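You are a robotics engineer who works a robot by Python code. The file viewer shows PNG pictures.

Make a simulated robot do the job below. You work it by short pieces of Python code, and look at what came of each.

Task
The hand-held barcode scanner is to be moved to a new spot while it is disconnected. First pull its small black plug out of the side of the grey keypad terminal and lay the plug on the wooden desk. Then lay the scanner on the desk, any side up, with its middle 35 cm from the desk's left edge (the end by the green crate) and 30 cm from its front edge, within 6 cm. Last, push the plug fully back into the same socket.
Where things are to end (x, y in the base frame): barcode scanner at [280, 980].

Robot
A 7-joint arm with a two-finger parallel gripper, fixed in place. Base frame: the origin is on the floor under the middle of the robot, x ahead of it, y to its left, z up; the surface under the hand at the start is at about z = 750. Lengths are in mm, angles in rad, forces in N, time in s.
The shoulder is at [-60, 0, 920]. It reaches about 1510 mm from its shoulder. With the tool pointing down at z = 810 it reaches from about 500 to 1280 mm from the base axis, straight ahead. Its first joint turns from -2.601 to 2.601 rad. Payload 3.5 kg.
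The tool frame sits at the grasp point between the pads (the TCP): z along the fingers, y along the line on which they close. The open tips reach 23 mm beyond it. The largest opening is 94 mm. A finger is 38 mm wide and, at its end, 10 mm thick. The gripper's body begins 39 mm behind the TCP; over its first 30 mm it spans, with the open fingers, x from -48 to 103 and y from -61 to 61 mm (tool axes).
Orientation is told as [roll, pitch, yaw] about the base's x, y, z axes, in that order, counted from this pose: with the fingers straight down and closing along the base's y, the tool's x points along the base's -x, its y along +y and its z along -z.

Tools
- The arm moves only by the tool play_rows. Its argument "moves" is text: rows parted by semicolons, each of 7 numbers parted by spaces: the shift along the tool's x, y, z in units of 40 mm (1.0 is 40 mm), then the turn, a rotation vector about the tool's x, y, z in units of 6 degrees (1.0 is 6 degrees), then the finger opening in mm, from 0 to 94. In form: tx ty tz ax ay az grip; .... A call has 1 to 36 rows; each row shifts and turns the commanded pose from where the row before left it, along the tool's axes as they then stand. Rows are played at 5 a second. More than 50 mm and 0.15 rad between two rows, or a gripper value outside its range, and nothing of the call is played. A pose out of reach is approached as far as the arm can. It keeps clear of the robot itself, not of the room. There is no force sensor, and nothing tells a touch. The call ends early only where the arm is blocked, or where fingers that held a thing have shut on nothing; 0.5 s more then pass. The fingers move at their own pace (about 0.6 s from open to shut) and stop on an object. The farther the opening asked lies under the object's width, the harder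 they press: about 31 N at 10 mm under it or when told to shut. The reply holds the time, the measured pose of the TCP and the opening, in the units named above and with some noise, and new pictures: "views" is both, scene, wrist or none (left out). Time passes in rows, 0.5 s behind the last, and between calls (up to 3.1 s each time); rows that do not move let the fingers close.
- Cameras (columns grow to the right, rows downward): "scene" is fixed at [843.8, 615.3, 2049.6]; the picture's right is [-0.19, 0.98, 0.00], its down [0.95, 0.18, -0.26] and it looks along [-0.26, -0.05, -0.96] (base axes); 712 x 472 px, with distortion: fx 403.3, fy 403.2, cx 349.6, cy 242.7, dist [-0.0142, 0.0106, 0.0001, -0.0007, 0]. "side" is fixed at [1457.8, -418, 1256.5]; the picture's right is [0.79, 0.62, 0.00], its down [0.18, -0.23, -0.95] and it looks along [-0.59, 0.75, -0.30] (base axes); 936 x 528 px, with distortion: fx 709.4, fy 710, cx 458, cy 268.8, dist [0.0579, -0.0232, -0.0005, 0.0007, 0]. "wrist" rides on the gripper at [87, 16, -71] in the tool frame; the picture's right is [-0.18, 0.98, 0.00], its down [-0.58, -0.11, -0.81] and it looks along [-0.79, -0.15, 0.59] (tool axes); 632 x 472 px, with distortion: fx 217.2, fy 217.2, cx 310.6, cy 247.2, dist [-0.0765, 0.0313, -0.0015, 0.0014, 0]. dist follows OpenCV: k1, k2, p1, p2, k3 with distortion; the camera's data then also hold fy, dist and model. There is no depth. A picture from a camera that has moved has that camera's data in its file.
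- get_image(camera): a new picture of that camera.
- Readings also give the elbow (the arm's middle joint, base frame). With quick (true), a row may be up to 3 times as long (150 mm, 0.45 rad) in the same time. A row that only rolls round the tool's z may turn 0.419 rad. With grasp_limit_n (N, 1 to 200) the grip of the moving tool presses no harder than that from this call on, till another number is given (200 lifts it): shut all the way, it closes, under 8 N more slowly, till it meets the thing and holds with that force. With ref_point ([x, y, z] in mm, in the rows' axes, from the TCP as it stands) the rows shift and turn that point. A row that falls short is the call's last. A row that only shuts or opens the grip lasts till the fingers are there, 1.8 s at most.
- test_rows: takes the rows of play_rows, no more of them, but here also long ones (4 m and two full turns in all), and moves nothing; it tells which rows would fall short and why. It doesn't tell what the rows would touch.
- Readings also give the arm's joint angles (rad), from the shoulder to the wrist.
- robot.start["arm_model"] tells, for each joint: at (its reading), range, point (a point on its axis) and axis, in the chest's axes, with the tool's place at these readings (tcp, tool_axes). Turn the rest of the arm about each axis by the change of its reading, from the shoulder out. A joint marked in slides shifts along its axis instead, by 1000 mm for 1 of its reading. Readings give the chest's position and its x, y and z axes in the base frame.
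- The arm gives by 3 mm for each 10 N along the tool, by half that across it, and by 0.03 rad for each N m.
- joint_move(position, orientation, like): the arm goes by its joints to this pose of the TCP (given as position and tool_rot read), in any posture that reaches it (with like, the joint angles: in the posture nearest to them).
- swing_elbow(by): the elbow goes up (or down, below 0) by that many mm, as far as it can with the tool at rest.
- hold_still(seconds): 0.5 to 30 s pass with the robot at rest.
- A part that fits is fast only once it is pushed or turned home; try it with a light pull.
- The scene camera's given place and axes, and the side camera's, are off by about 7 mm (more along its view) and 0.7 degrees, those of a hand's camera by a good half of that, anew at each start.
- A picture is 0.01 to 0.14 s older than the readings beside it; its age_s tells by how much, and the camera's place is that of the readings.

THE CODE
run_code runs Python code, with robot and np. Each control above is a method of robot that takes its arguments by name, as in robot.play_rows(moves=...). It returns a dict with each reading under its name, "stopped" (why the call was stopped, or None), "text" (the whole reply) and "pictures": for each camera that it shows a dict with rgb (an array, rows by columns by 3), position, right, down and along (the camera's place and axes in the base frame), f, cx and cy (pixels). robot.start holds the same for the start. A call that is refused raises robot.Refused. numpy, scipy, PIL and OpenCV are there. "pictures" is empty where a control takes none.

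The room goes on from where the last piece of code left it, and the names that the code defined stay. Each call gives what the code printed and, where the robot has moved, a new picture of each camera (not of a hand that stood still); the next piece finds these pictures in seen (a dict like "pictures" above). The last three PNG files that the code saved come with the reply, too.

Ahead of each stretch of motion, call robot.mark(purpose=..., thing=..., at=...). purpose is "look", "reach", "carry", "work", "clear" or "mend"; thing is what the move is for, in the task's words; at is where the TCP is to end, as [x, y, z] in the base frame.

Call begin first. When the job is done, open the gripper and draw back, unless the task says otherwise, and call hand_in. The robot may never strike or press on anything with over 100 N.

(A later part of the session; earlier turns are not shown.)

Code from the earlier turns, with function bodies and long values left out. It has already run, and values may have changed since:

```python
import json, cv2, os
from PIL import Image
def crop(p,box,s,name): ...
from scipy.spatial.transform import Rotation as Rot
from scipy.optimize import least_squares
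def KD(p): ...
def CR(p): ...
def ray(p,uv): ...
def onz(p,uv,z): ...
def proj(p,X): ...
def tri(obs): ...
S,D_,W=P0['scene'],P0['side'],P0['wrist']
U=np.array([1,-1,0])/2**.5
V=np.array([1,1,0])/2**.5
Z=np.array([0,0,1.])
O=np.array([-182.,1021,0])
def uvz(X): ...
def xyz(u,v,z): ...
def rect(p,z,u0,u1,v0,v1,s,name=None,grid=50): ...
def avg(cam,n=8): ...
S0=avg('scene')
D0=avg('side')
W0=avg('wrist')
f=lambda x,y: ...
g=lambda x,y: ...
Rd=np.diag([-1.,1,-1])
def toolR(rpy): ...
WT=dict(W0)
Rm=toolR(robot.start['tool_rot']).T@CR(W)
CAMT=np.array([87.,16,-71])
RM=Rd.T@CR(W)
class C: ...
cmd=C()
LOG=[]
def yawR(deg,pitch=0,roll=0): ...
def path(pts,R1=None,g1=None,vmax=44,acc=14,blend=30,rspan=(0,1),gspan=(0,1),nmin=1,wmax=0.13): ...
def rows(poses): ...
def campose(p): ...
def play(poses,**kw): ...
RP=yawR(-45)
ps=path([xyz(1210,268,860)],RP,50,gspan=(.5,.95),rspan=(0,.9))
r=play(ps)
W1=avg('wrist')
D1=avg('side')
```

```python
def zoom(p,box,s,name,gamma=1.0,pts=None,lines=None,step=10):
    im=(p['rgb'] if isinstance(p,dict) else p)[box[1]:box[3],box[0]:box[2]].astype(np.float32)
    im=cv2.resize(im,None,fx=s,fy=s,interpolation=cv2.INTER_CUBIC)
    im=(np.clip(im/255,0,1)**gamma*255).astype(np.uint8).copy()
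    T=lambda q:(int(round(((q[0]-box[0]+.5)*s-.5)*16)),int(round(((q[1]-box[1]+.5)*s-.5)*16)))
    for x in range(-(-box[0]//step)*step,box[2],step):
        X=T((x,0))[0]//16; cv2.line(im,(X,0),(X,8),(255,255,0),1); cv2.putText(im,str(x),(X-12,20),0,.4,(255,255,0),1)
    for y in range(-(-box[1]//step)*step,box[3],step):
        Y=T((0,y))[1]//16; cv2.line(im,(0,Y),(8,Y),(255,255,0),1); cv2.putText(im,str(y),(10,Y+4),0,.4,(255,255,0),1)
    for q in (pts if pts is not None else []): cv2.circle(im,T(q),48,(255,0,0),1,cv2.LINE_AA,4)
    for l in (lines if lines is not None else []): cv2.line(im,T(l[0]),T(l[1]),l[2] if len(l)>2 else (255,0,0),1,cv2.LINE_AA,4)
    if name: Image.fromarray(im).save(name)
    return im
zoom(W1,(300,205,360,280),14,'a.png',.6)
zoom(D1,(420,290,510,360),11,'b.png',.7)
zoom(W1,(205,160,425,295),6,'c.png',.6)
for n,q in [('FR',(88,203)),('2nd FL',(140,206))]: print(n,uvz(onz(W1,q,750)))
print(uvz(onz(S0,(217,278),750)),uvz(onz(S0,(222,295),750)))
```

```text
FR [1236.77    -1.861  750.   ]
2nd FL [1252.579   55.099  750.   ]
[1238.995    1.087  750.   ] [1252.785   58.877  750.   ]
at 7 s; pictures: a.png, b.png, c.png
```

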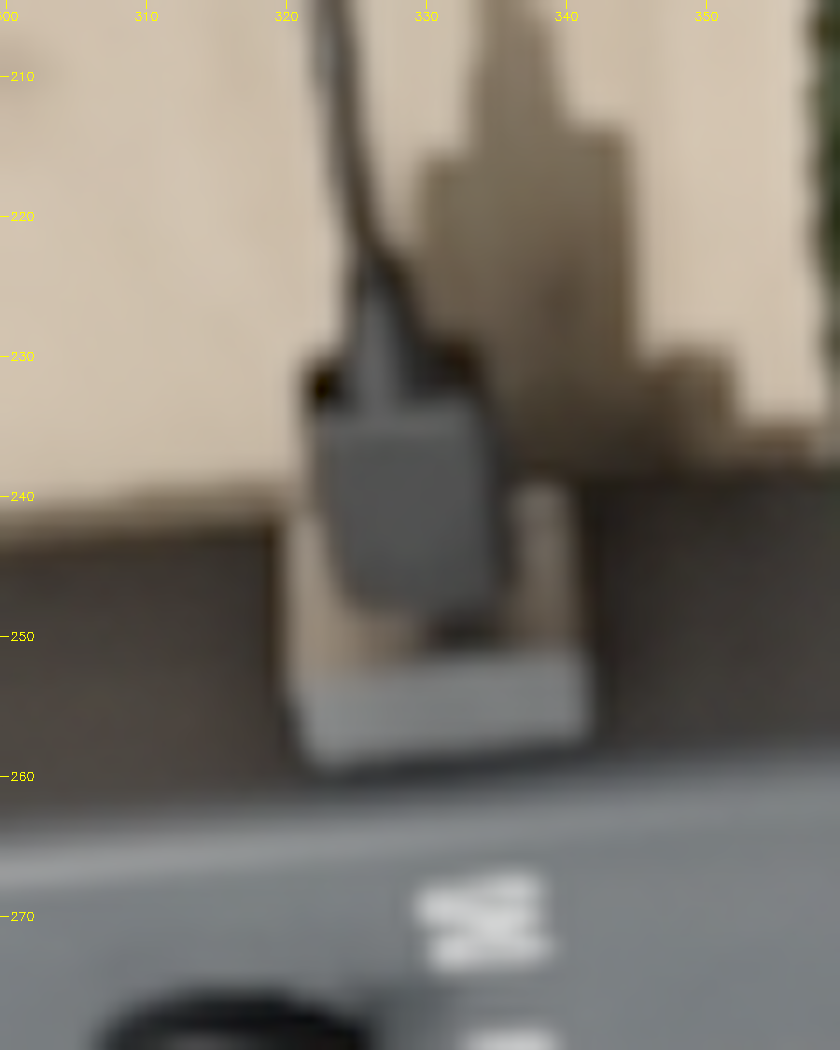

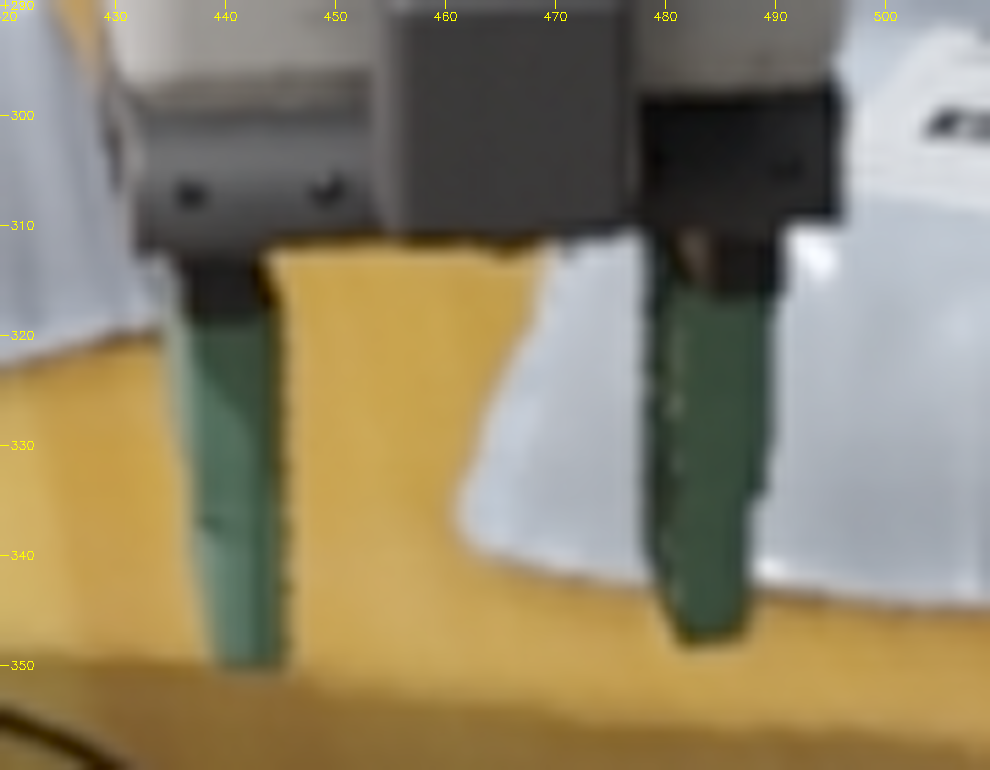

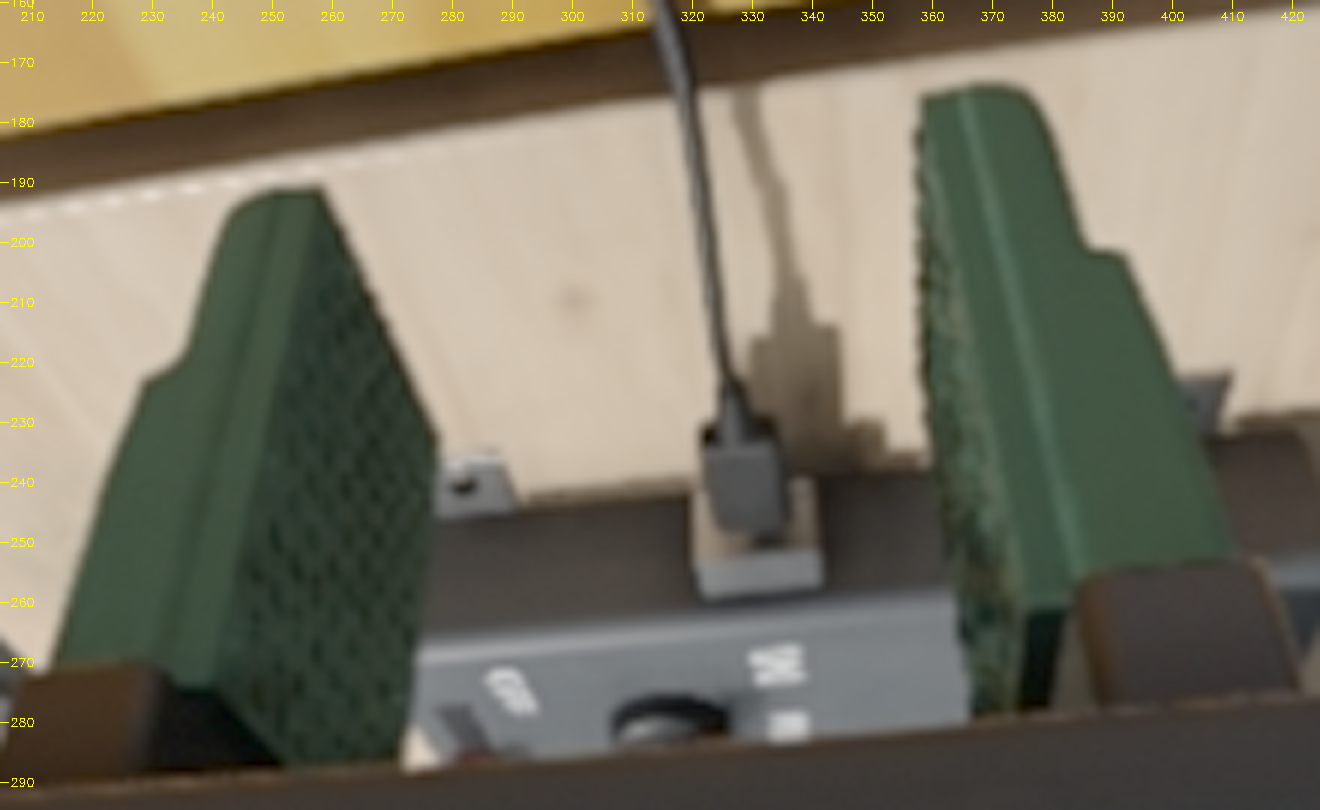

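```python
def mkcam(base,pos,R):
    p=dict(base); p['position']=np.array(pos,float); p['right'],p['down'],p['along']=R.T; return p
RM0=RM.copy()
# nominal mount from the stated axes
ang=np.arctan2(16,87); r_=np.array([-np.sin(ang),np.cos(ang),0]); el=np.arcsin(0.5900)
al=np.array([-np.cos(ang)*np.cos(el),-np.sin(ang)*np.cos(el),np.sin(el)]); RMn=np.array([r_,np.cross(al,r_),al]).T
print(RMn,RM0)
WP={'W0':(np.array([101.3,1096.1,1084.5]),Rd.copy()),'W1':(cmd.p.copy(),cmd.R.copy())}
FO=[('W',94,(1,-1,1),(222,195.8)),('W',94,(-1,-1,1),(248.3,237)),('W',94,(1,1,1),(401.8,169.3)),('W',94,(-1,1,1),(392.6,218.3)),('W',94,(1,-1,0),(193,277.3)),('W',94,(1,1,0),(436.4,255.1)),
('W',50.3,(1,-1,1),(258.2,190.7)),('W',50.3,(-1,-1,1),(277.7,232)),('W',50.3,(1,1,1),(358,175.6)),('W',50.3,(1,1,0),(375.2,261)),('W',50.3,(1,-1,0),(239.7,274))]
FD=[('W1',50.3,(-1,-1,1),(446,350.7)),('W1',50.3,(-1,1,1),(481,348.7)),('W0',94,(-1,-1,1),(360+352/8-.5,25+798/8-.5)),('W0',94,(1,1,1),(360+460/8-.5,25+772/8-.5))]
PT={'FL':{'S':(508.3,93.3),'D':(327.5,221)},'BL':{'S':(623.3,221.6),'D':(519,215.5),'W0':(521,118)},'FR':{'S':(217,278),'D':(280,419),'W1':(88,203)},'BR':{'S':(317.5,446),'D':(680,396)},
'F2':{'S':(222,295),'D':(319,421.5),'W1':(140,206)},
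'screw1':{'S':f(391,328),'W1':(281.7,240.6)},'knot':{'S':f(548,335),'W1':(300.2,209.5)},
'IN':{'S':f(380,527),'W1':(334.3,270.3),'D':(400+552/7-.5,370+411/7-.5)},'OFF':{'S':f(299,389),'W1':(289.8,275),'D':(400+228/7-.5,370+435/7-.5)},
'prear':{'S':f(535,428),'W1':(327.6,233.7),'D':(400+502/7-.5,370+320/7-.5)},
'collar':{'S':f(444,484),'W1':(331.3,255.3)}}
FLAT=['FL','BL','FR','BR']; FLAT2=['F2','knot']
BASE={'S':S0,'D':D0}
def BA(verbose=True):
    names=list(PT); wn=list(WP)
    def cams(x):
        ct=CAMT+x[0:3]; cr=RMn@Rot.from_rotvec(x[3:6]).as_matrix()
        c={'W':mkcam(W0,ct,cr),'S':mkcam(S0,S0['position']+x[6:9],CR(S0)@Rot.from_rotvec(x[9:12]).as_matrix()),'D':mkcam(D0,D0['position']+x[12:15],CR(D0)@Rot.from_rotvec(x[15:18]).as_matrix())}
        tp={}
        for i,k in enumerate(wn):
            e=x[24+6*i:30+6*i]; p=WP[k][0]+e[:3]; R=WP[k][1]@Rot.from_rotvec(e[3:]).as_matrix(); tp[k]=(p,R)
            c[k]=mkcam(W0,p+R@ct,R@cr)
        return c,tp
    n0=24+6*len(wn)
    def fp(x,g,s): return np.array([s[0]*(19+x[18]),s[1]*(g/2+x[19]),23+x[23] if s[2] else -23+x[20]])
    def res(x,show=False):
        c,tp=cams(x); r=[x[0:3]/2.5,x[3:6]/.005,x[6:9]/6,x[9:12]/.009,x[12:15]/6,x[15:18]/.009,[x[18]/.5,x[19]/.5,x[20]/5,x[21]/5,x[22]/5,x[23]/.4]]
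        for i in range(len(wn)): e=x[24+6*i:30+6*i]; r+=[e[:3]/.5,e[3:]/.002]
        for _,g,s,uv in FO:
            e=proj(c['W'],fp(x,g,s))-uv; r.append(e/.7)
            if show: print('finger',g,s,e)
        for k,g,s,uv in FD:
            e=proj(c['D'],tp[k][0]+tp[k][1]@fp(x,g,s))-uv; r.append(e/.7)
            if show: print('finger side',k,s,e)
        for i,nm in enumerate(names):
            X=x[n0+3*i:n0+3*i+3]; es={}
            for k,uv in PT[nm].items(): es[k]=proj(c[k],X)-uv; r.append(es[k]/.6)
            if nm in FLAT: r.append([(X[2]-750-x[21])/.2])
            if nm in FLAT2: r.append([(X[2]-750-x[22])/.2])
            if show: print(nm,uvz(X).round(1),{k:v.round(1).tolist() for k,v in es.items()})
        return np.concatenate(r)
    x0=np.zeros(n0+3*len(names)); c,_=cams(x0)
    for i,nm in enumerate(names): x0[n0+3*i:n0+3*i+3]=tri([(c[k],uv) for k,uv in PT[nm].items()])[0]
    s=least_squares(res,x0,loss='soft_l1',x_scale='jac',max_nfev=40); res(s.x,verbose)
    sd=np.sqrt(np.diag(np.linalg.inv(s.jac.T@s.jac)))
    print('mount',s.x[:3],np.degrees(s.x[3:6]),'sd',sd[:3],np.degrees(sd[3:6]));print('S',s.x[6:9],np.degrees(s.x[9:12]),'D',s.x[12:15],np.degrees(s.x[15:18]));print('misc',s.x[18:24],sd[18:24])
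    return cams(s.x)[0]
CC=BA()
```

```text
[[-0.181 -0.58  -0.794]
 [ 0.984 -0.107 -0.146]
 [ 0.    -0.807  0.59 ]] [[-0.182 -0.581 -0.793]
 [ 0.983 -0.107 -0.148]
 [ 0.001 -0.807  0.59 ]]
finger 94 (1, -1, 1) [-0.064  0.515]
finger 94 (-1, -1, 1) [-0.446 -0.786]
finger 94 (1, 1, 1) [-0.481 -0.037]
finger 94 (-1, 1, 1) [0.306 0.604]
finger 94 (1, -1, 0) [-0.062  0.338]
finger 94 (1, 1, 0) [ 0.527 -0.159]
finger 50.3 (1, -1, 1) [ 0.121 -0.334]
finger 50.3 (-1, -1, 1) [0.351 0.531]
finger 50.3 (1, 1, 1) [-0.835 -0.188]
finger 50.3 (1, 1, 0) [-0.169  0.094]
finger 50.3 (1, -1, 0) [ 0.348 -0.419]
finger side W1 (-1, -1, 1) [-0.25   0.117]
finger side W1 (-1, 1, 1) [0.449 0.339]
finger side W0 (-1, -1, 1) [-0.146 -0.11 ]
finger side W0 (1, 1, 1) [-0.316 -0.349]
FL [ -5.3  -2.2 748. ] {'S': [0.1, 0.1], 'D': [-0.1, 0.1]}
BL [ -3.3 605.2 748. ] {'S': [-0.0, -0.1], 'D': [0.4, 0.4], 'W0': [-0.1, -0.2]}
FR [1236.6   -1.6  748. ] {'S': [-0.3, 0.1], 'D': [-0.2, -0.5], 'W1': [0.2, -0.2]}
BR [1237.7  602.7  748. ] {'S': [-0.2, 0.1], 'D': [-0.0, -0.3]}
F2 [1252.4   55.3  747.8] {'S': [-0.9, 0.2], 'D': [0.1, -0.1], 'W1': [-0.0, -0.2]}
screw1 [1343.9  202.5  750.4] {'S': [0.1, 0.2], 'W1': [-0.1, 0.0]}
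knot [1294.4  239.3  747.8] {'S': [0.4, 0.2], 'W1': [-0.1, 0.1]}
IN [1370.7  269.2  788.9] {'S': [0.5, -0.3], 'W1': [0.0, 0.3], 'D': [0.1, 0.2]}
OFF [1372.2  208.7  789. ] {'S': [0.3, -0.3], 'W1': [0.0, 0.2], 'D': [0.1, 0.1]}
prear [1310.5  268.2  775.2] {'S': [-0.2, -0.2], 'W1': [0.1, -0.0], 'D': [0.0, -0.0]}
collar [1347.6  268.1  780. ] {'S': [0.0, 0.0], 'W1': [-0.0, 0.0]}
mount [ 1.296 -0.634  0.122] [-0.116  0.013 -0.075] sd [0.75  0.374 0.918] [0.249 0.172 0.123]
S [-0.808 -0.174 -3.027] [0.1   0.059 0.103] D [ 7.305 -2.081  4.256] [ 0.128 -0.184 -0.008]
misc [-0.835  1.348 -5.429 -1.984 -2.154 -0.001] [0.312 0.295 0.626 1.206 1.25  0.393]
at 7 s; pictures: none, as the robot has not moved
```

```python
r=play(path([xyz(1305,268,812)],RP,38,vmax=30,acc=10))
W2=avg('wrist');S2=avg('scene');D2=avg('side'); WP['W2']=(cmd.p.copy(),cmd.R.copy())
zoom(W2,(285,160,365,260),11,'a.png',.6)
zoom(D2,(430,360,520,450),11,'b.png',.7)
zoom(W2,(200,110,440,300),5,'c.png',.6)
```

```text
stopped: None t 8.8 gap 36.9 rot [-0.001, -0.004, -0.785]
 cmd [1305.  268.  812.] read [1307.087  267.216  814.8  ] cam [1307.276  269.168  815.293] cam rot err(deg, tool) [ 0.023 -0.057  0.173]
at 9 s; pictures: scene, wrist, side, a.png, b.png, c.png
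```

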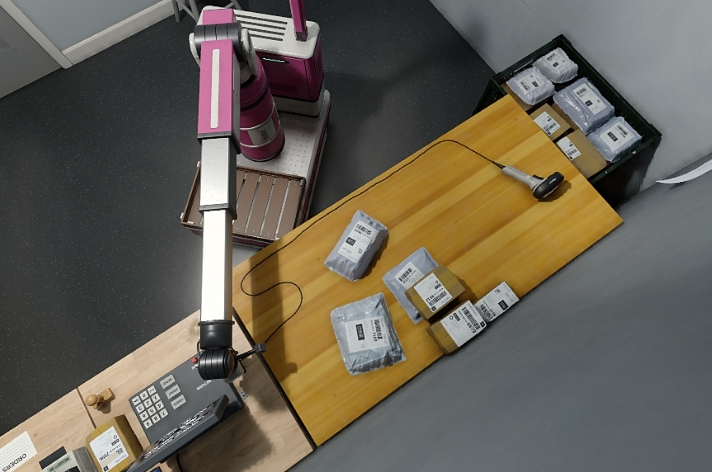

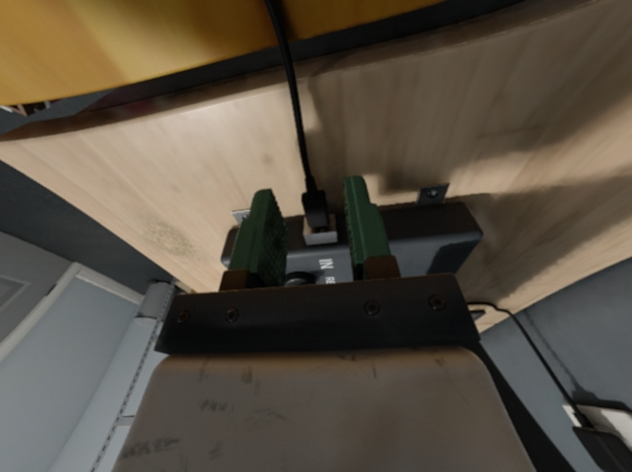

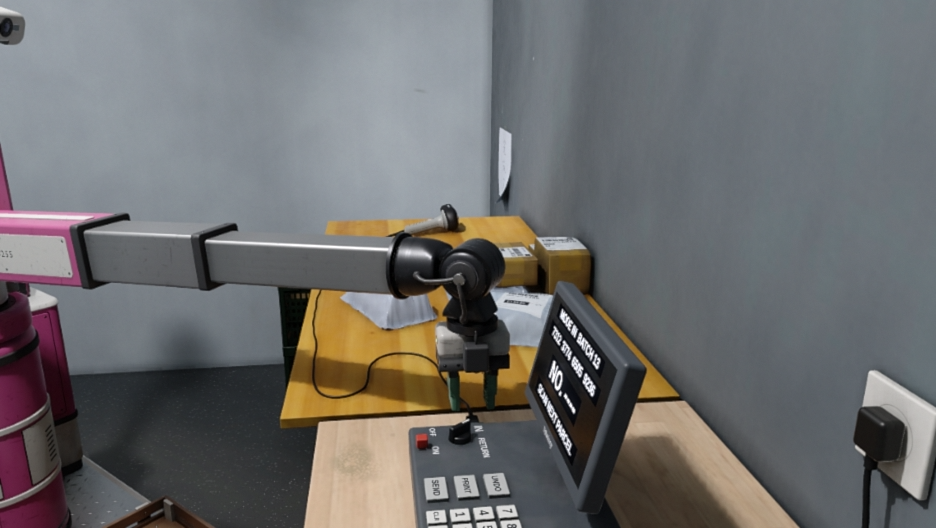

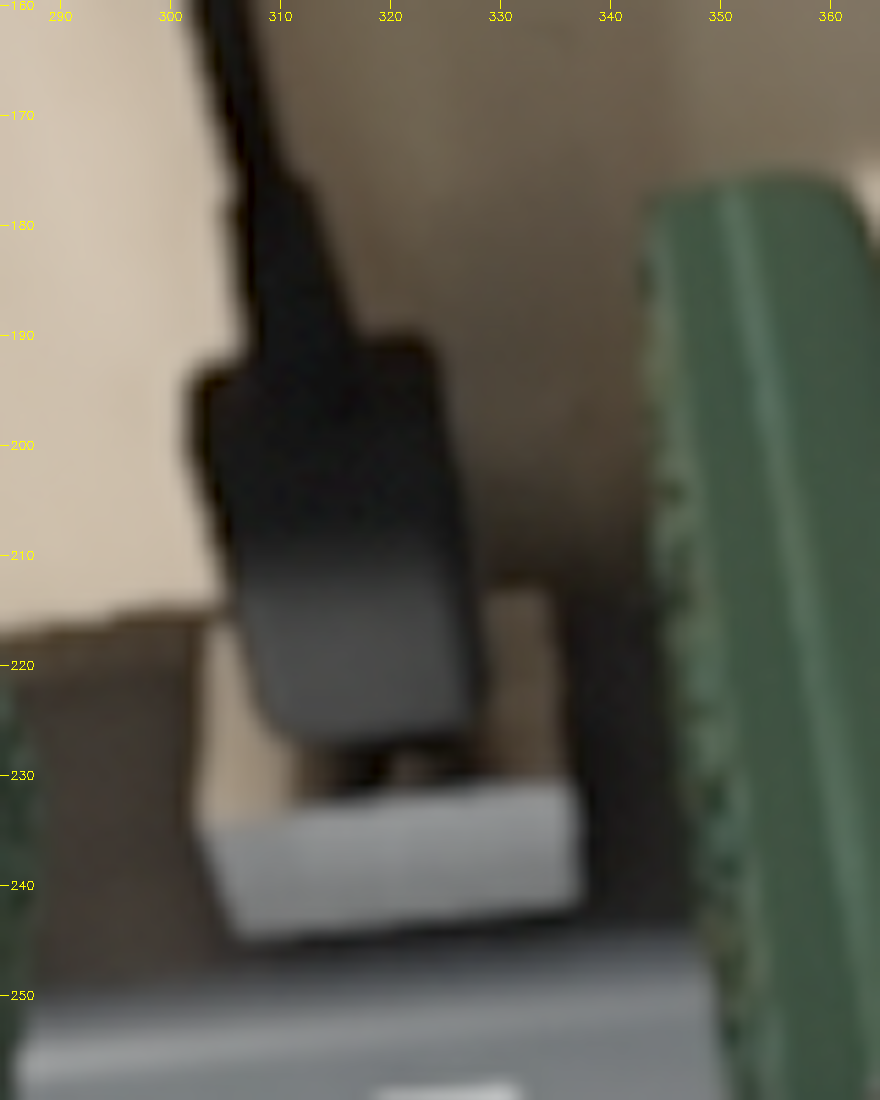

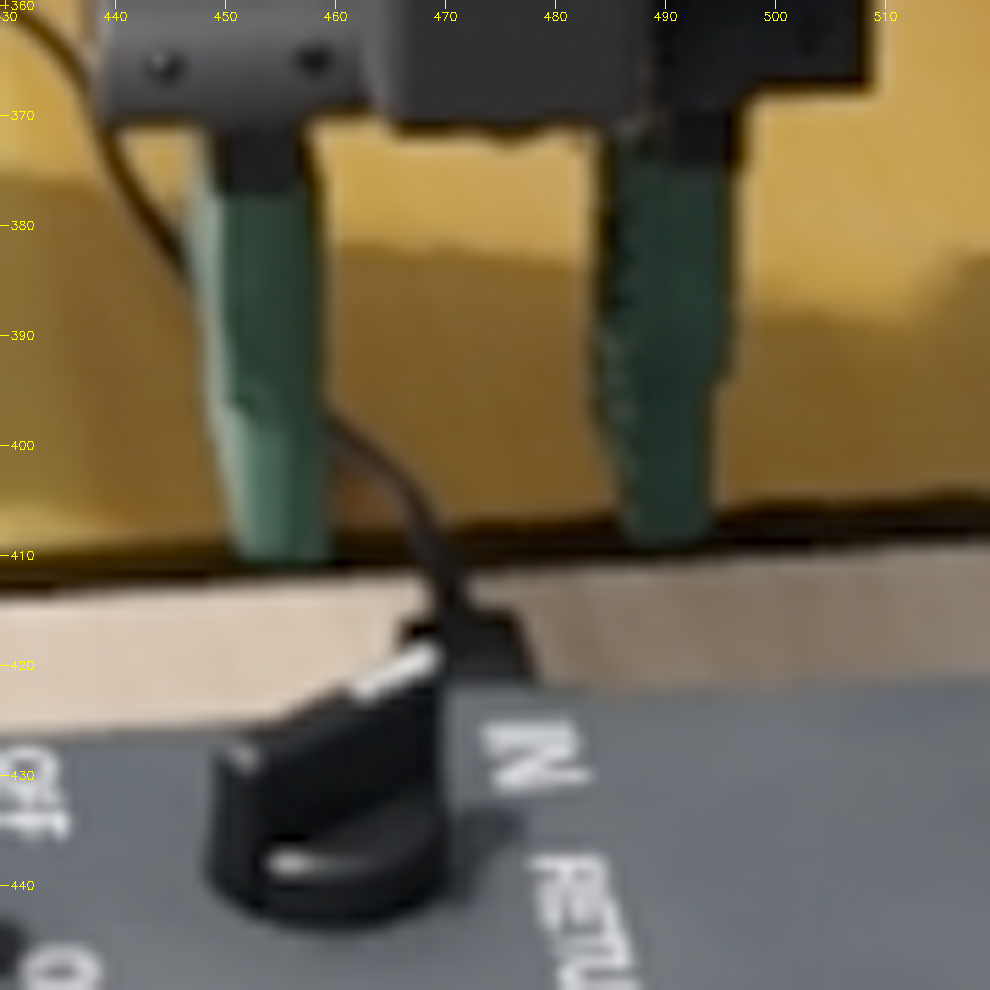

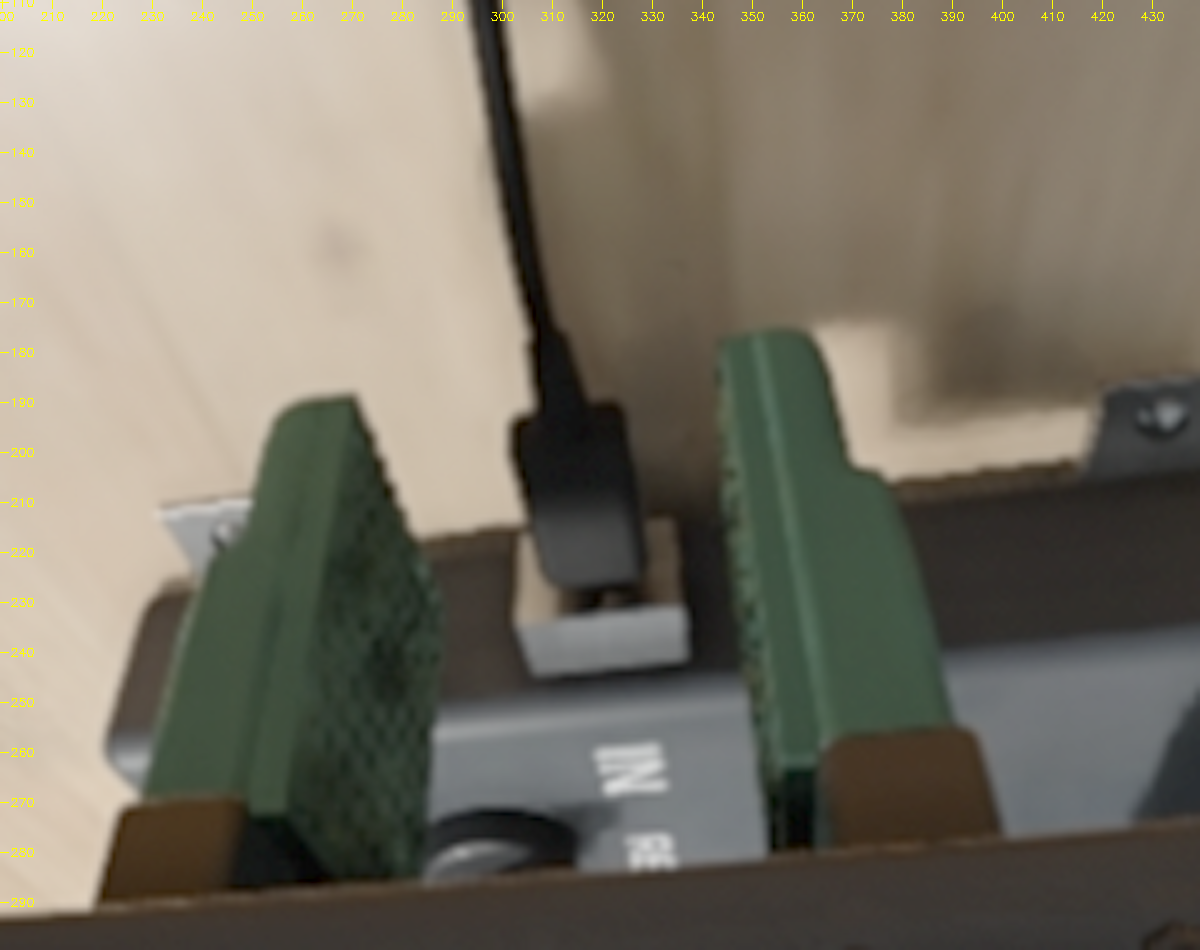

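```python
FO+=[('W',38,(1,-1,1),(270.2,188.7)),('W',38,(1,1,1),(343.5,177.5)),('W',38,(1,1,0),(355.6,263.3)),('W',38,(1,-1,0),(256.2,272.7))]
FD+=[('W2',38,(-1,-1,1),(459.5,410.8)),('W2',38,(-1,1,1),(486.3,409.7))]
PT['knot']['W2']=(267.3,159.3); PT['IN']['W2']=(325.8,263.6); PT['collar']['W2']=(320.7,237.9)
PT['screw2']={'S':f(592,683),'W2':(432,192.6)}
PT['c_tl']={'W1':(320.2,253.4),'W2':(302.4,234.6)}
PT['c_tr']={'W1':(341.6,250.8),'W2':(337,230.2)}
PT['c_bl']={'W1':(321.8,259.7),'W2':(306,245.1)}
PT['c_br']={'W1':(342,257.6),'W2':(337.6,241.9)}
PT['c_lr']={'W1':(340.5,238.7),'W2':(334.6,212.6)}
PT['p_rbl']={'W1':(321.1,230.2),'W2':(301.4,192.9)}
PT['p_rbr']={'W1':(334.3,228.6),'W2':(324.2,189.5)}
CC=BA()
c=CC['W2']
def onu(p,uv,u):
    o,d=ray(p,uv); return o+d*(u-uvz(o)[0])/(d@U)
W2c=dict(c,rgb=W2['rgb']); W1c=dict(CC['W1'],rgb=W1['rgb'])
rect(W2c,748,1200,1400,120,460,3,'a.png',20)
rect(W2c,775,1280,1380,230,310,10,'b.png',10)
rect(dict(CC['S'],rgb=S0['rgb']),789,1280,1660,150,400,3,'c.png',20)
```

```text
finger 94 (1, -1, 1) [0.104 0.6  ]
finger 94 (-1, -1, 1) [-0.345 -0.77 ]
finger 94 (1, 1, 1) [-0.809 -0.041]
finger 94 (-1, 1, 1) [0.171 0.551]
finger 94 (1, -1, 0) [-0.081  0.528]
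finger 94 (1, 1, 0) [ 0.229 -0.017]
finger 50.3 (1, -1, 1) [ 0.732 -0.352]
finger 50.3 (-1, -1, 1) [0.851 0.477]
finger 50.3 (1, 1, 1) [-1.715 -0.071]
finger 50.3 (1, 1, 0) [-1.374  0.346]
finger 50.3 (1, -1, 0) [ 0.965 -0.296]
finger 38 (1, -1, 1) [-0.395 -0.095]
finger 38 (1, 1, 1) [ 0.512 -0.198]
finger 38 (1, 1, 0) [ 1.069 -0.286]
finger 38 (1, -1, 0) [-1.121 -0.269]
finger side W1 (-1, -1, 1) [ 0.301 -0.122]
finger side W1 (-1, 1, 1) [0.083 0.202]
finger side W0 (-1, -1, 1) [-0.027 -0.321]
finger side W0 (1, 1, 1) [-0.387 -0.484]
finger side W2 (-1, -1, 1) [-0.855  0.269]
finger side W2 (-1, 1, 1) [ 0.912 -0.292]
FL [ -4.5  -1.8 747.6] {'S': [0.2, 0.1], 'D': [-0.1, 0.2]}
BL [ -2.2 604.7 747.6] {'S': [-0.0, -0.0], 'D': [0.3, 0.7], 'W0': [-0.0, -0.2]}
FR [1236.5   -1.4  747.5] {'S': [-0.4, 0.2], 'D': [-0.1, -0.4], 'W1': [0.1, -0.1]}
BR [1237.   602.2  747.5] {'S': [-0.2, 0.1], 'D': [-0.0, -0.2]}
F2 [1252.2   55.3  747.3] {'S': [-1.0, 0.3], 'D': [0.2, 0.1], 'W1': [-0.2, -0.2]}
screw1 [1343.2  202.3  749.9] {'S': [0.1, 0.2], 'W1': [-0.1, 0.0]}
knot [1294.2  239.1  747.3] {'S': [0.3, 0.3], 'W1': [0.2, 0.2], 'W2': [-0.2, -0.0]}
IN [1369.6  268.5  788.1] {'S': [0.6, -0.6], 'W1': [-0.1, 0.2], 'D': [-0.2, 0.2], 'W2': [0.3, 0.1]}
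OFF [1371.2  208.4  788.3] {'S': [0.4, -0.4], 'W1': [-0.0, 0.3], 'D': [0.1, 0.2]}
prear [1309.9  267.7  774.7] {'S': [-0.3, -0.3], 'W1': [0.1, -0.1], 'D': [-0.0, -0.0]}
collar [1346.8  267.6  779. ] {'S': [0.0, -0.1], 'W1': [0.0, -0.2], 'W2': [-0.0, 0.1]}
screw2 [1344.3  358.   747.7] {'S': [0.1, 0.0], 'W2': [-0.0, 0.0]}
c_tl [1339.9  254.8  779.4] {'W1': [0.1, -0.1], 'W2': [-0.1, 0.1]}
c_tr [1340.   280.6  778.9] {'W1': [-0.1, 0.0], 'W2': [0.1, -0.0]}
c_bl [1350.1  255.4  781.8] {'W1': [0.2, -0.3], 'W2': [-0.1, 0.2]}
c_br [1348.1  280.1  783.5] {'W1': [-0.2, 0.0], 'W2': [0.1, -0.0]}
c_lr [1342.1  280.1  758.7] {'W1': [-0.6, 0.1], 'W2': [0.3, -0.0]}
p_rbl [1310.3  260.3  768.2] {'W1': [-0.1, 0.0], 'W2': [0.1, -0.0]}
p_rbr [1310.4  275.5  768. ] {'W1': [0.0, -0.0], 'W2': [-0.0, 0.0]}
mount [-0.049 -0.649  1.125] [-0.008 -0.071 -0.061] sd [0.652 0.367 0.865] [0.215 0.169 0.118]
S [-1.15  -0.096 -5.145] [0.109 0.056 0.113] D [ 5.509 -1.757  2.823] [ 0.154 -0.146 -0.043]
misc [-1.123  0.634 -4.941 -2.439 -2.703 -0.039] [0.29  0.272 0.6   1.044 1.083 0.396]
at 9 s; pictures: a.png, b.png, c.png
```

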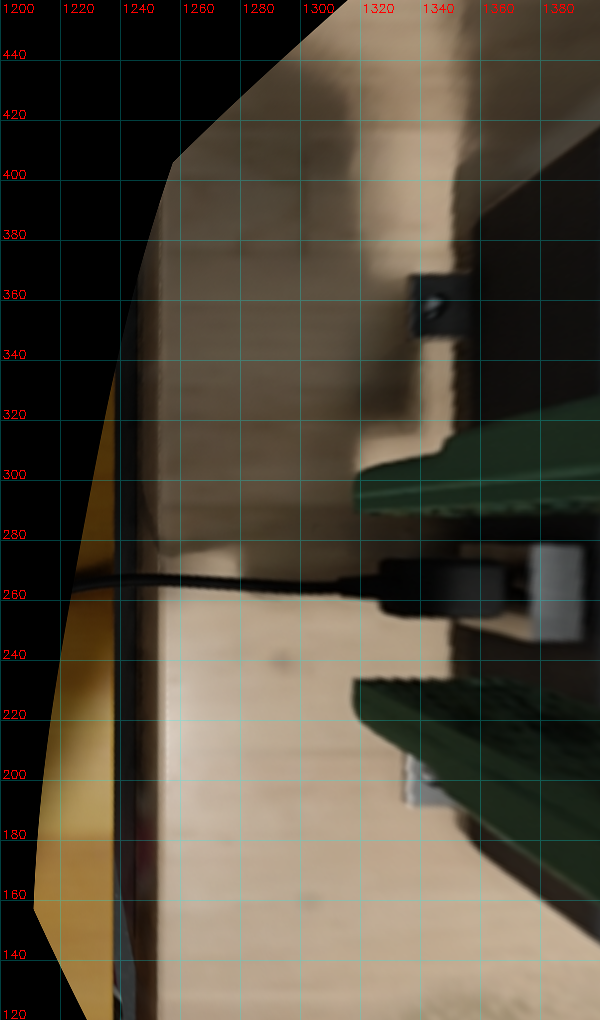

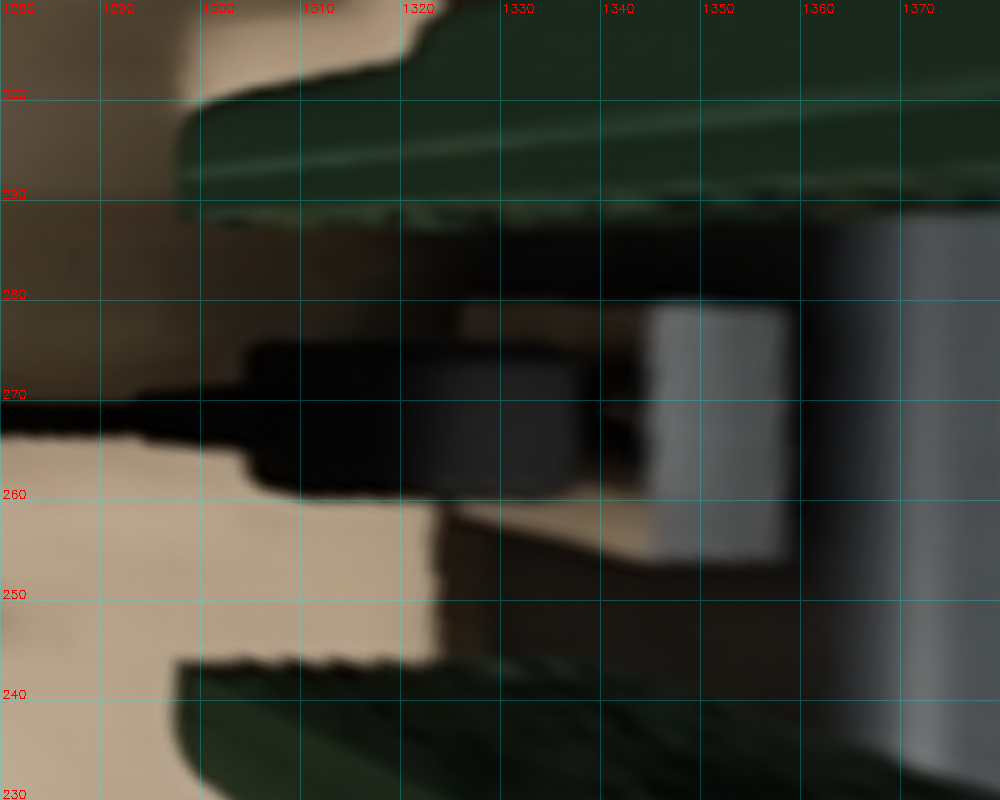

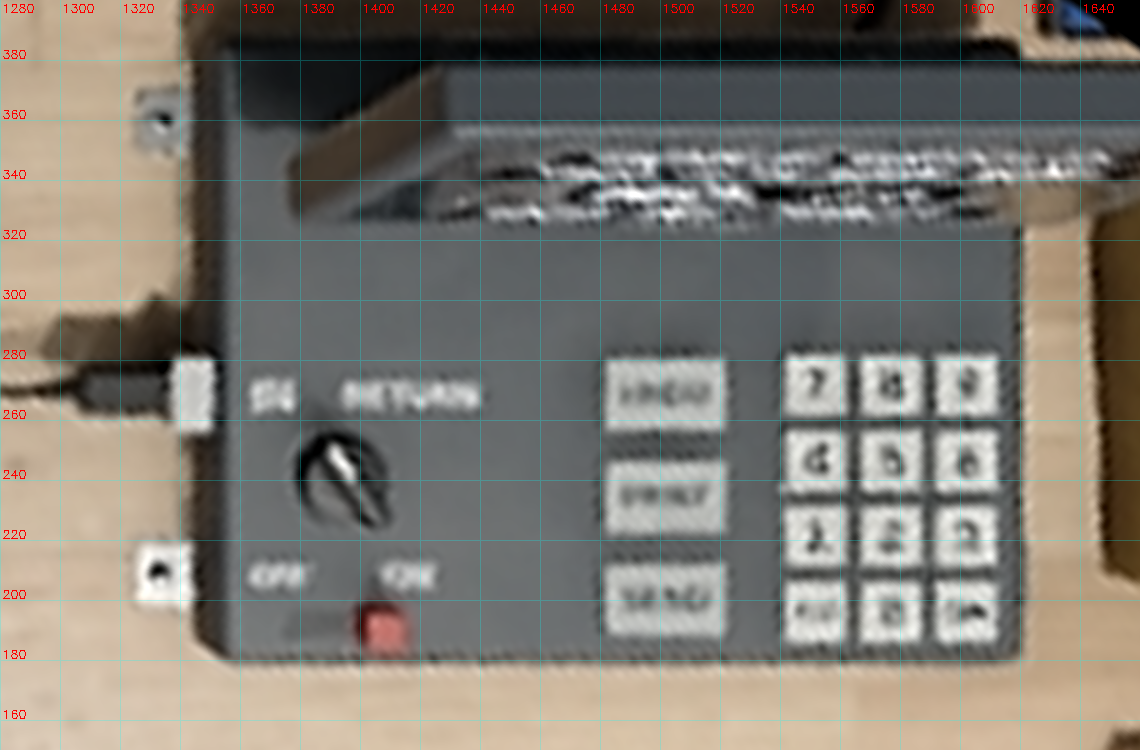

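```python
G0=xyz(1318,267.8,789.3)
robot.mark(purpose='reach',thing='small black plug',at=G0.round(1).tolist())
r=play(path([G0],RP,30,vmax=12,acc=6))
W3=avg('wrist');D3=avg('side'); WP['W3']=(cmd.p.copy(),cmd.R.copy())
zoom(W3,(270,160,370,280),9,'a.png',.55)
zoom(D3,(430,360,520,450),11,'b.png',.7)
zoom(W3,(200,110,480,300),5,'c.png',.6)
```

```text
stopped: None t 9.9 gap 30.7 rot [-0.003, -0.003, -0.786]
 cmd [1318.   267.8  789.3] read [1321.583  266.438  791.2  ] cam [1320.598  269.069  791.618] cam rot err(deg, tool) [ 0.042 -0.07   0.13 ]
at 10 s; pictures: scene, wrist, side, a.png, b.png, c.png
```

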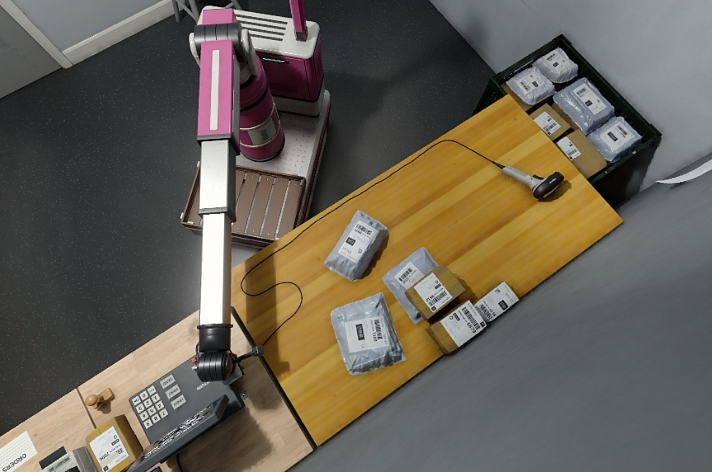

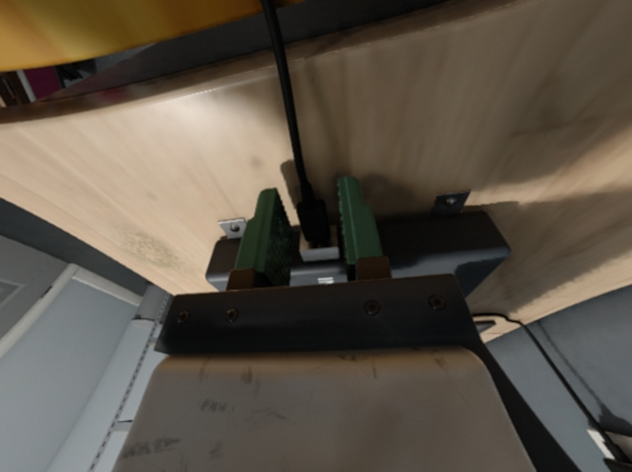

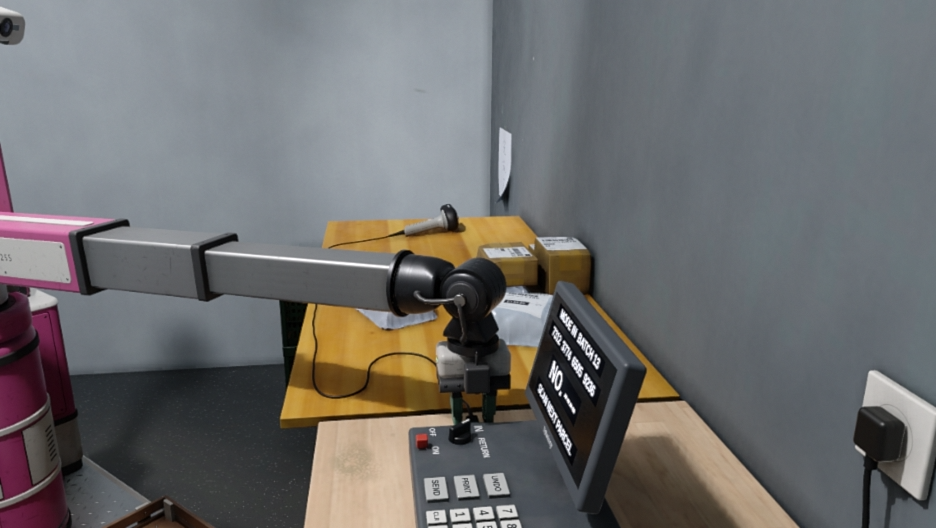

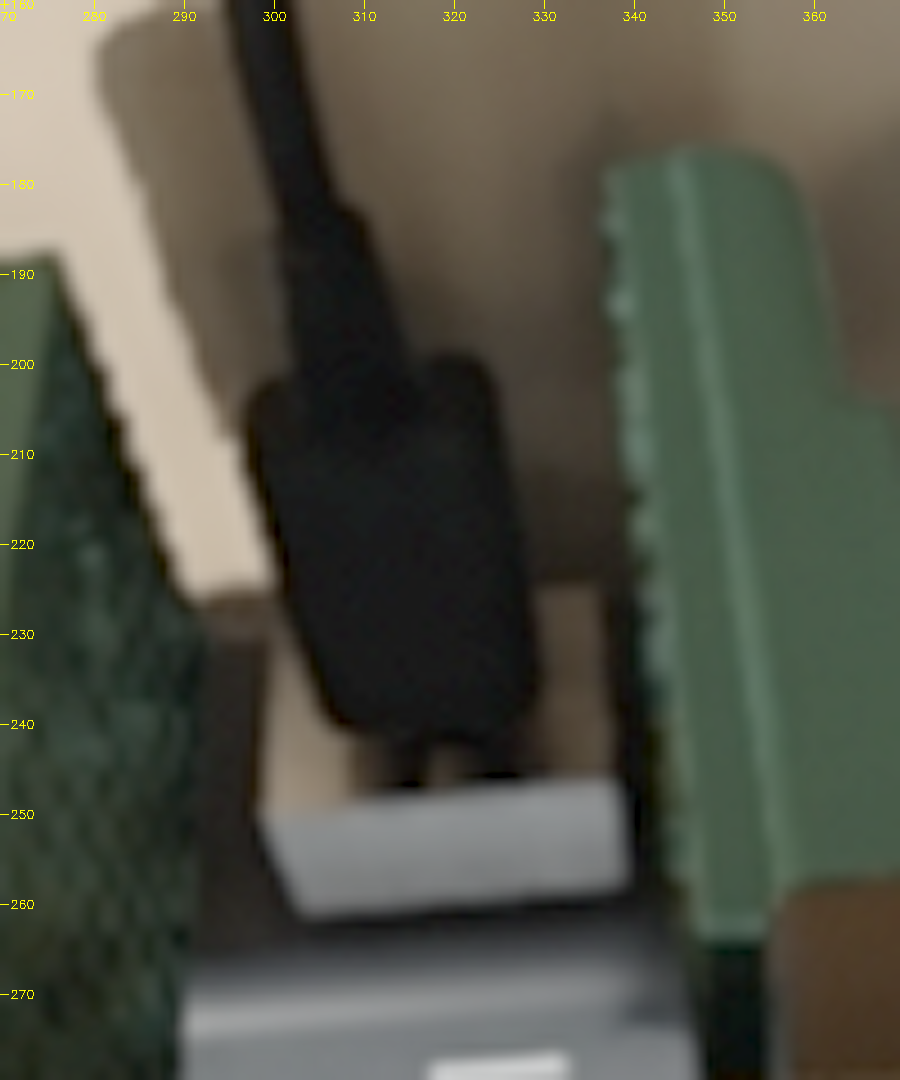

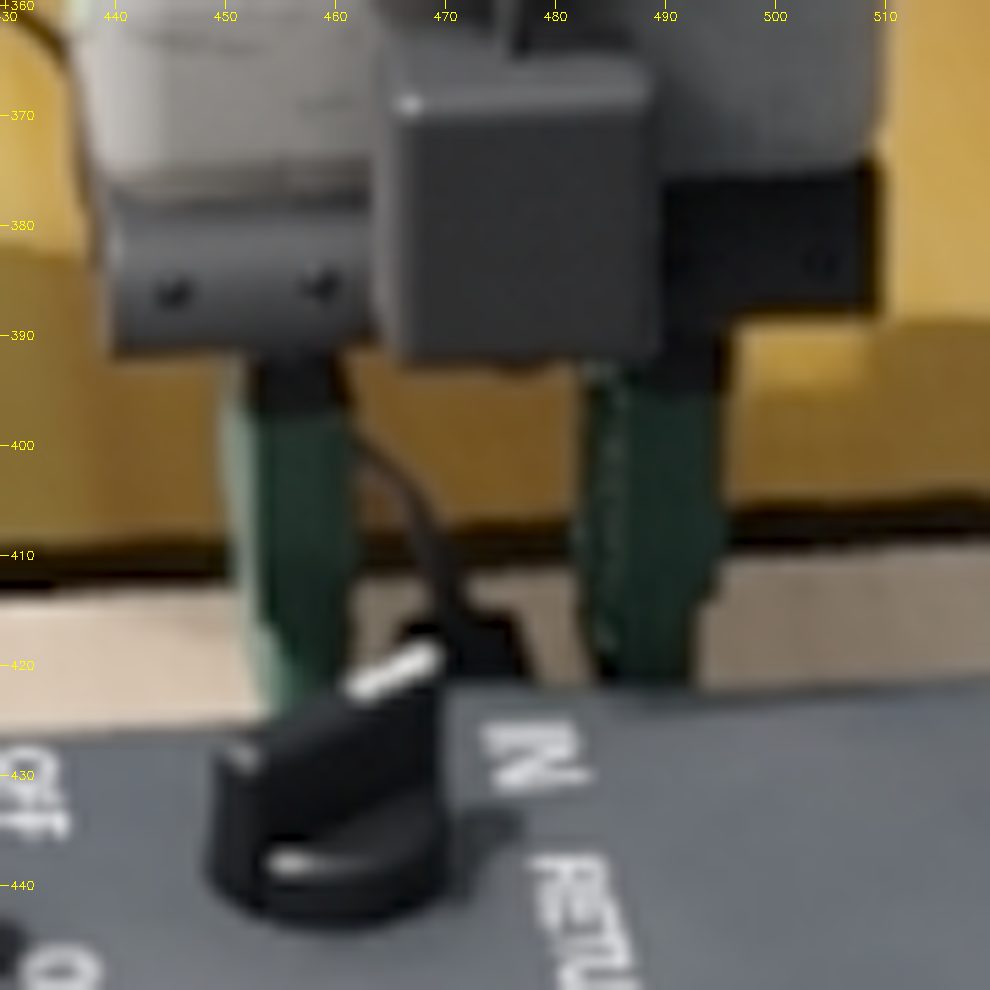

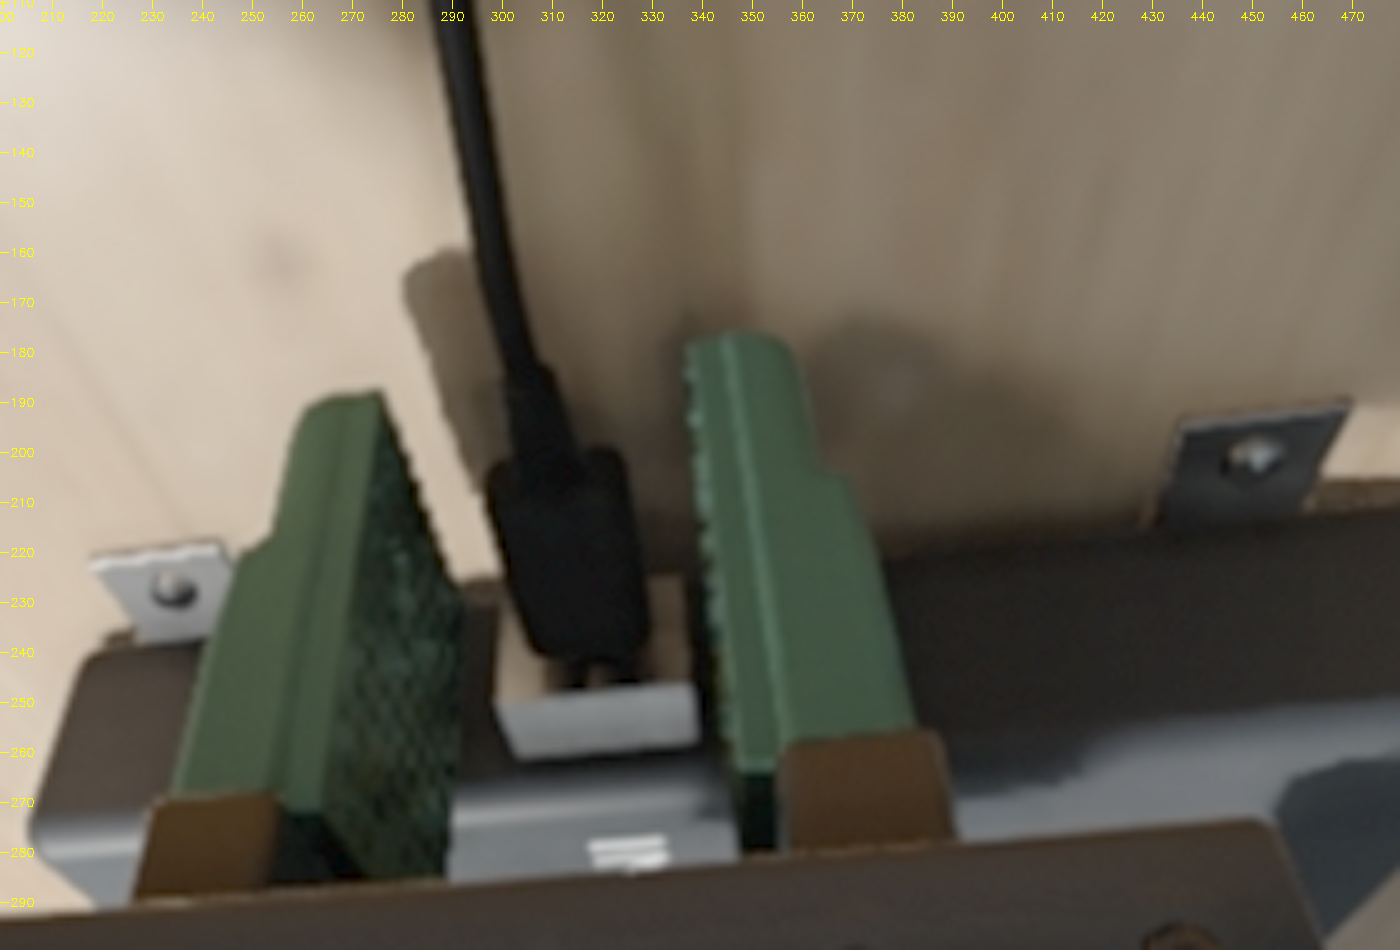

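```python
FO=[(a,{50.3:51,38:37}.get(g,g),s,q) for a,g,s,q in FO]; FD=[(a,{50.3:51,38:37}.get(g,g),s,q) for a,g,s,q in FD]
FO+=[('W',30.7,(1,-1,1),(275.6,187.3)),('W',30.7,(1,1,1),(337,178.2)),('W',30.7,(1,1,0),(347,264)),('W',30.7,(1,-1,0),(263.7,272.3))]
PT['knot']['W3']=(255.7,162); PT['collar']['W3']=(319.9,254)
PT['screw1']['W3']=(234.3,227.6); PT['screw2']['W3']=(450,201.3)
PT['c_tl']['W3']=(298.3,250.4);PT['c_tr']['W3']=(338.6,245.8);PT['c_bl']['W3']=(302.8,261.8);PT['c_br']['W3']=(339.5,258.4);PT['c_lr']['W3']=(336.3,224.2)
PT['p_rbl']['W3']=(297,202.2);PT['p_rbr']['W3']=(324,197.8)
CC=BA()
W3c=dict(CC['W3'],rgb=W3['rgb'])
for k in WP: print(k,uvz(CC[k]['position']-WP[k][1]@CC['W']['position']),uvz(WP[k][0]))
rect(W3c,770,1280,1380,230,310,10,'b.png',10)
```

```text
finger 94 (1, -1, 1) [0.107 0.588]
finger 94 (-1, -1, 1) [-0.3   -0.751]
finger 94 (1, 1, 1) [-0.777 -0.087]
finger 94 (-1, 1, 1) [0.176 0.55 ]
finger 94 (1, -1, 0) [-0.025  0.613]
finger 94 (1, 1, 0) [0.305 0.026]
finger 51 (1, -1, 1) [-0.026 -0.249]
finger 51 (-1, -1, 1) [0.257 0.569]
finger 51 (1, 1, 1) [-0.803 -0.236]
finger 51 (1, 1, 0) [-0.054  0.279]
finger 51 (1, -1, 0) [ 0.018 -0.13 ]
finger 37 (1, -1, 1) [ 0.299 -0.226]
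finger 37 (1, 1, 1) [-0.215 -0.125]
finger 37 (1, 1, 0) [ 0.099 -0.127]
finger 37 (1, -1, 0) [-0.144 -0.275]
finger 30.7 (1, -1, 1) [0.536 0.278]
finger 30.7 (1, 1, 1) [0.089 0.081]
finger 30.7 (1, 1, 0) [0.063 0.005]
finger 30.7 (1, -1, 0) [-0.109 -0.548]
finger side W1 (-1, -1, 1) [-0.067  0.011]
finger side W1 (-1, 1, 1) [0.45  0.283]
finger side W0 (-1, -1, 1) [-0.074 -0.269]
finger side W0 (1, 1, 1) [-0.395 -0.454]
finger side W2 (-1, -1, 1) [-0.564  0.243]
finger side W2 (-1, 1, 1) [ 0.766 -0.308]
FL [ -4.9  -1.8 747.7] {'S': [0.1, 0.1], 'D': [-0.1, 0.2]}
BL [ -2.5 605.  747.7] {'S': [-0.0, -0.0], 'D': [0.4, 0.6], 'W0': [-0.1, -0.2]}
FR [1236.3   -1.5  747.6] {'S': [-0.4, 0.2], 'D': [-0.1, -0.5], 'W1': [0.1, -0.1]}
BR [1237.   602.2  747.6] {'S': [-0.2, 0.1], 'D': [-0.0, -0.3]}
F2 [1252.    55.3  747.4] {'S': [-1.0, 0.3], 'D': [0.1, 0.0], 'W1': [-0.1, -0.2]}
screw1 [1343.1  202.3  749.6] {'S': [0.1, 0.2], 'W1': [-0.1, -0.3], 'W3': [-0.0, 0.2]}
knot [1294.2  239.1  747.4] {'S': [0.2, 0.3], 'W1': [0.1, 0.2], 'W2': [-0.2, -0.0], 'W3': [0.1, -0.0]}
IN [1369.8  268.5  788.4] {'S': [0.5, -0.5], 'W1': [-0.0, 0.3], 'D': [-0.2, 0.2], 'W2': [0.2, 0.0]}
OFF [1371.3  208.4  788.5] {'S': [0.3, -0.3], 'W1': [0.0, 0.2], 'D': [0.1, 0.2]}
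prear [1309.9  267.8  774.8] {'S': [-0.3, -0.2], 'W1': [0.1, -0.1], 'D': [-0.0, -0.0]}
collar [1346.7  267.7  779.5] {'S': [0.0, -0.0], 'W1': [0.1, -0.1], 'W2': [0.0, 0.1], 'W3': [-0.0, -0.0]}
screw2 [1343.4  358.   749.6] {'S': [0.2, -0.1], 'W2': [0.3, 0.4], 'W3': [-0.2, -0.2]}
c_tl [1340.3  254.8  779.4] {'W1': [0.1, -0.0], 'W2': [-0.0, 0.1], 'W3': [-0.0, -0.0]}
c_tr [1339.7  280.6  779.6] {'W1': [-0.2, 0.2], 'W2': [-0.2, 0.0], 'W3': [0.2, -0.1]}
c_bl [1352.   255.2  780.8] {'W1': [0.2, -0.3], 'W2': [-0.0, 0.2], 'W3': [-0.1, 0.0]}
c_br [1351.1  280.1  781.6] {'W1': [-0.2, -0.1], 'W2': [0.0, -0.0], 'W3': [0.1, 0.0]}
c_lr [1341.9  280.2  759.5] {'W1': [-0.6, 0.3], 'W2': [0.2, 0.1], 'W3': [0.1, -0.3]}
p_rbl [1310.9  260.3  767.7] {'W1': [-0.0, -0.1], 'W2': [0.2, -0.1], 'W3': [-0.2, 0.1]}
p_rbr [1310.5  275.6  767.9] {'W1': [0.1, -0.2], 'W2': [0.0, -0.3], 'W3': [-0.0, 0.4]}
mount [ 0.392 -0.622  0.79 ] [-0.044 -0.058 -0.045] sd [0.551 0.28  0.745] [0.195 0.144 0.111]
S [-1.045 -0.052 -4.87 ] [0.115 0.062 0.119] D [ 5.699 -1.806  3.214] [ 0.146 -0.149 -0.033]
misc [-1.019  0.835 -5.165 -2.344 -2.585 -0.029] [0.277 0.165 0.542 1.024 1.032 0.394]
W0 [ 147.219  253.462 1084.358] [ 147.22   253.427 1084.5  ]
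W1 [1209.838  267.808  860.   ] [1210.  268.  860.]
W2 [1305.143  268.319  812.525] [1305.  268.  812.]
W3 [1318.037  267.706  789.164] [1318.   267.8  789.3]
at 10 s; pictures: b.png
```

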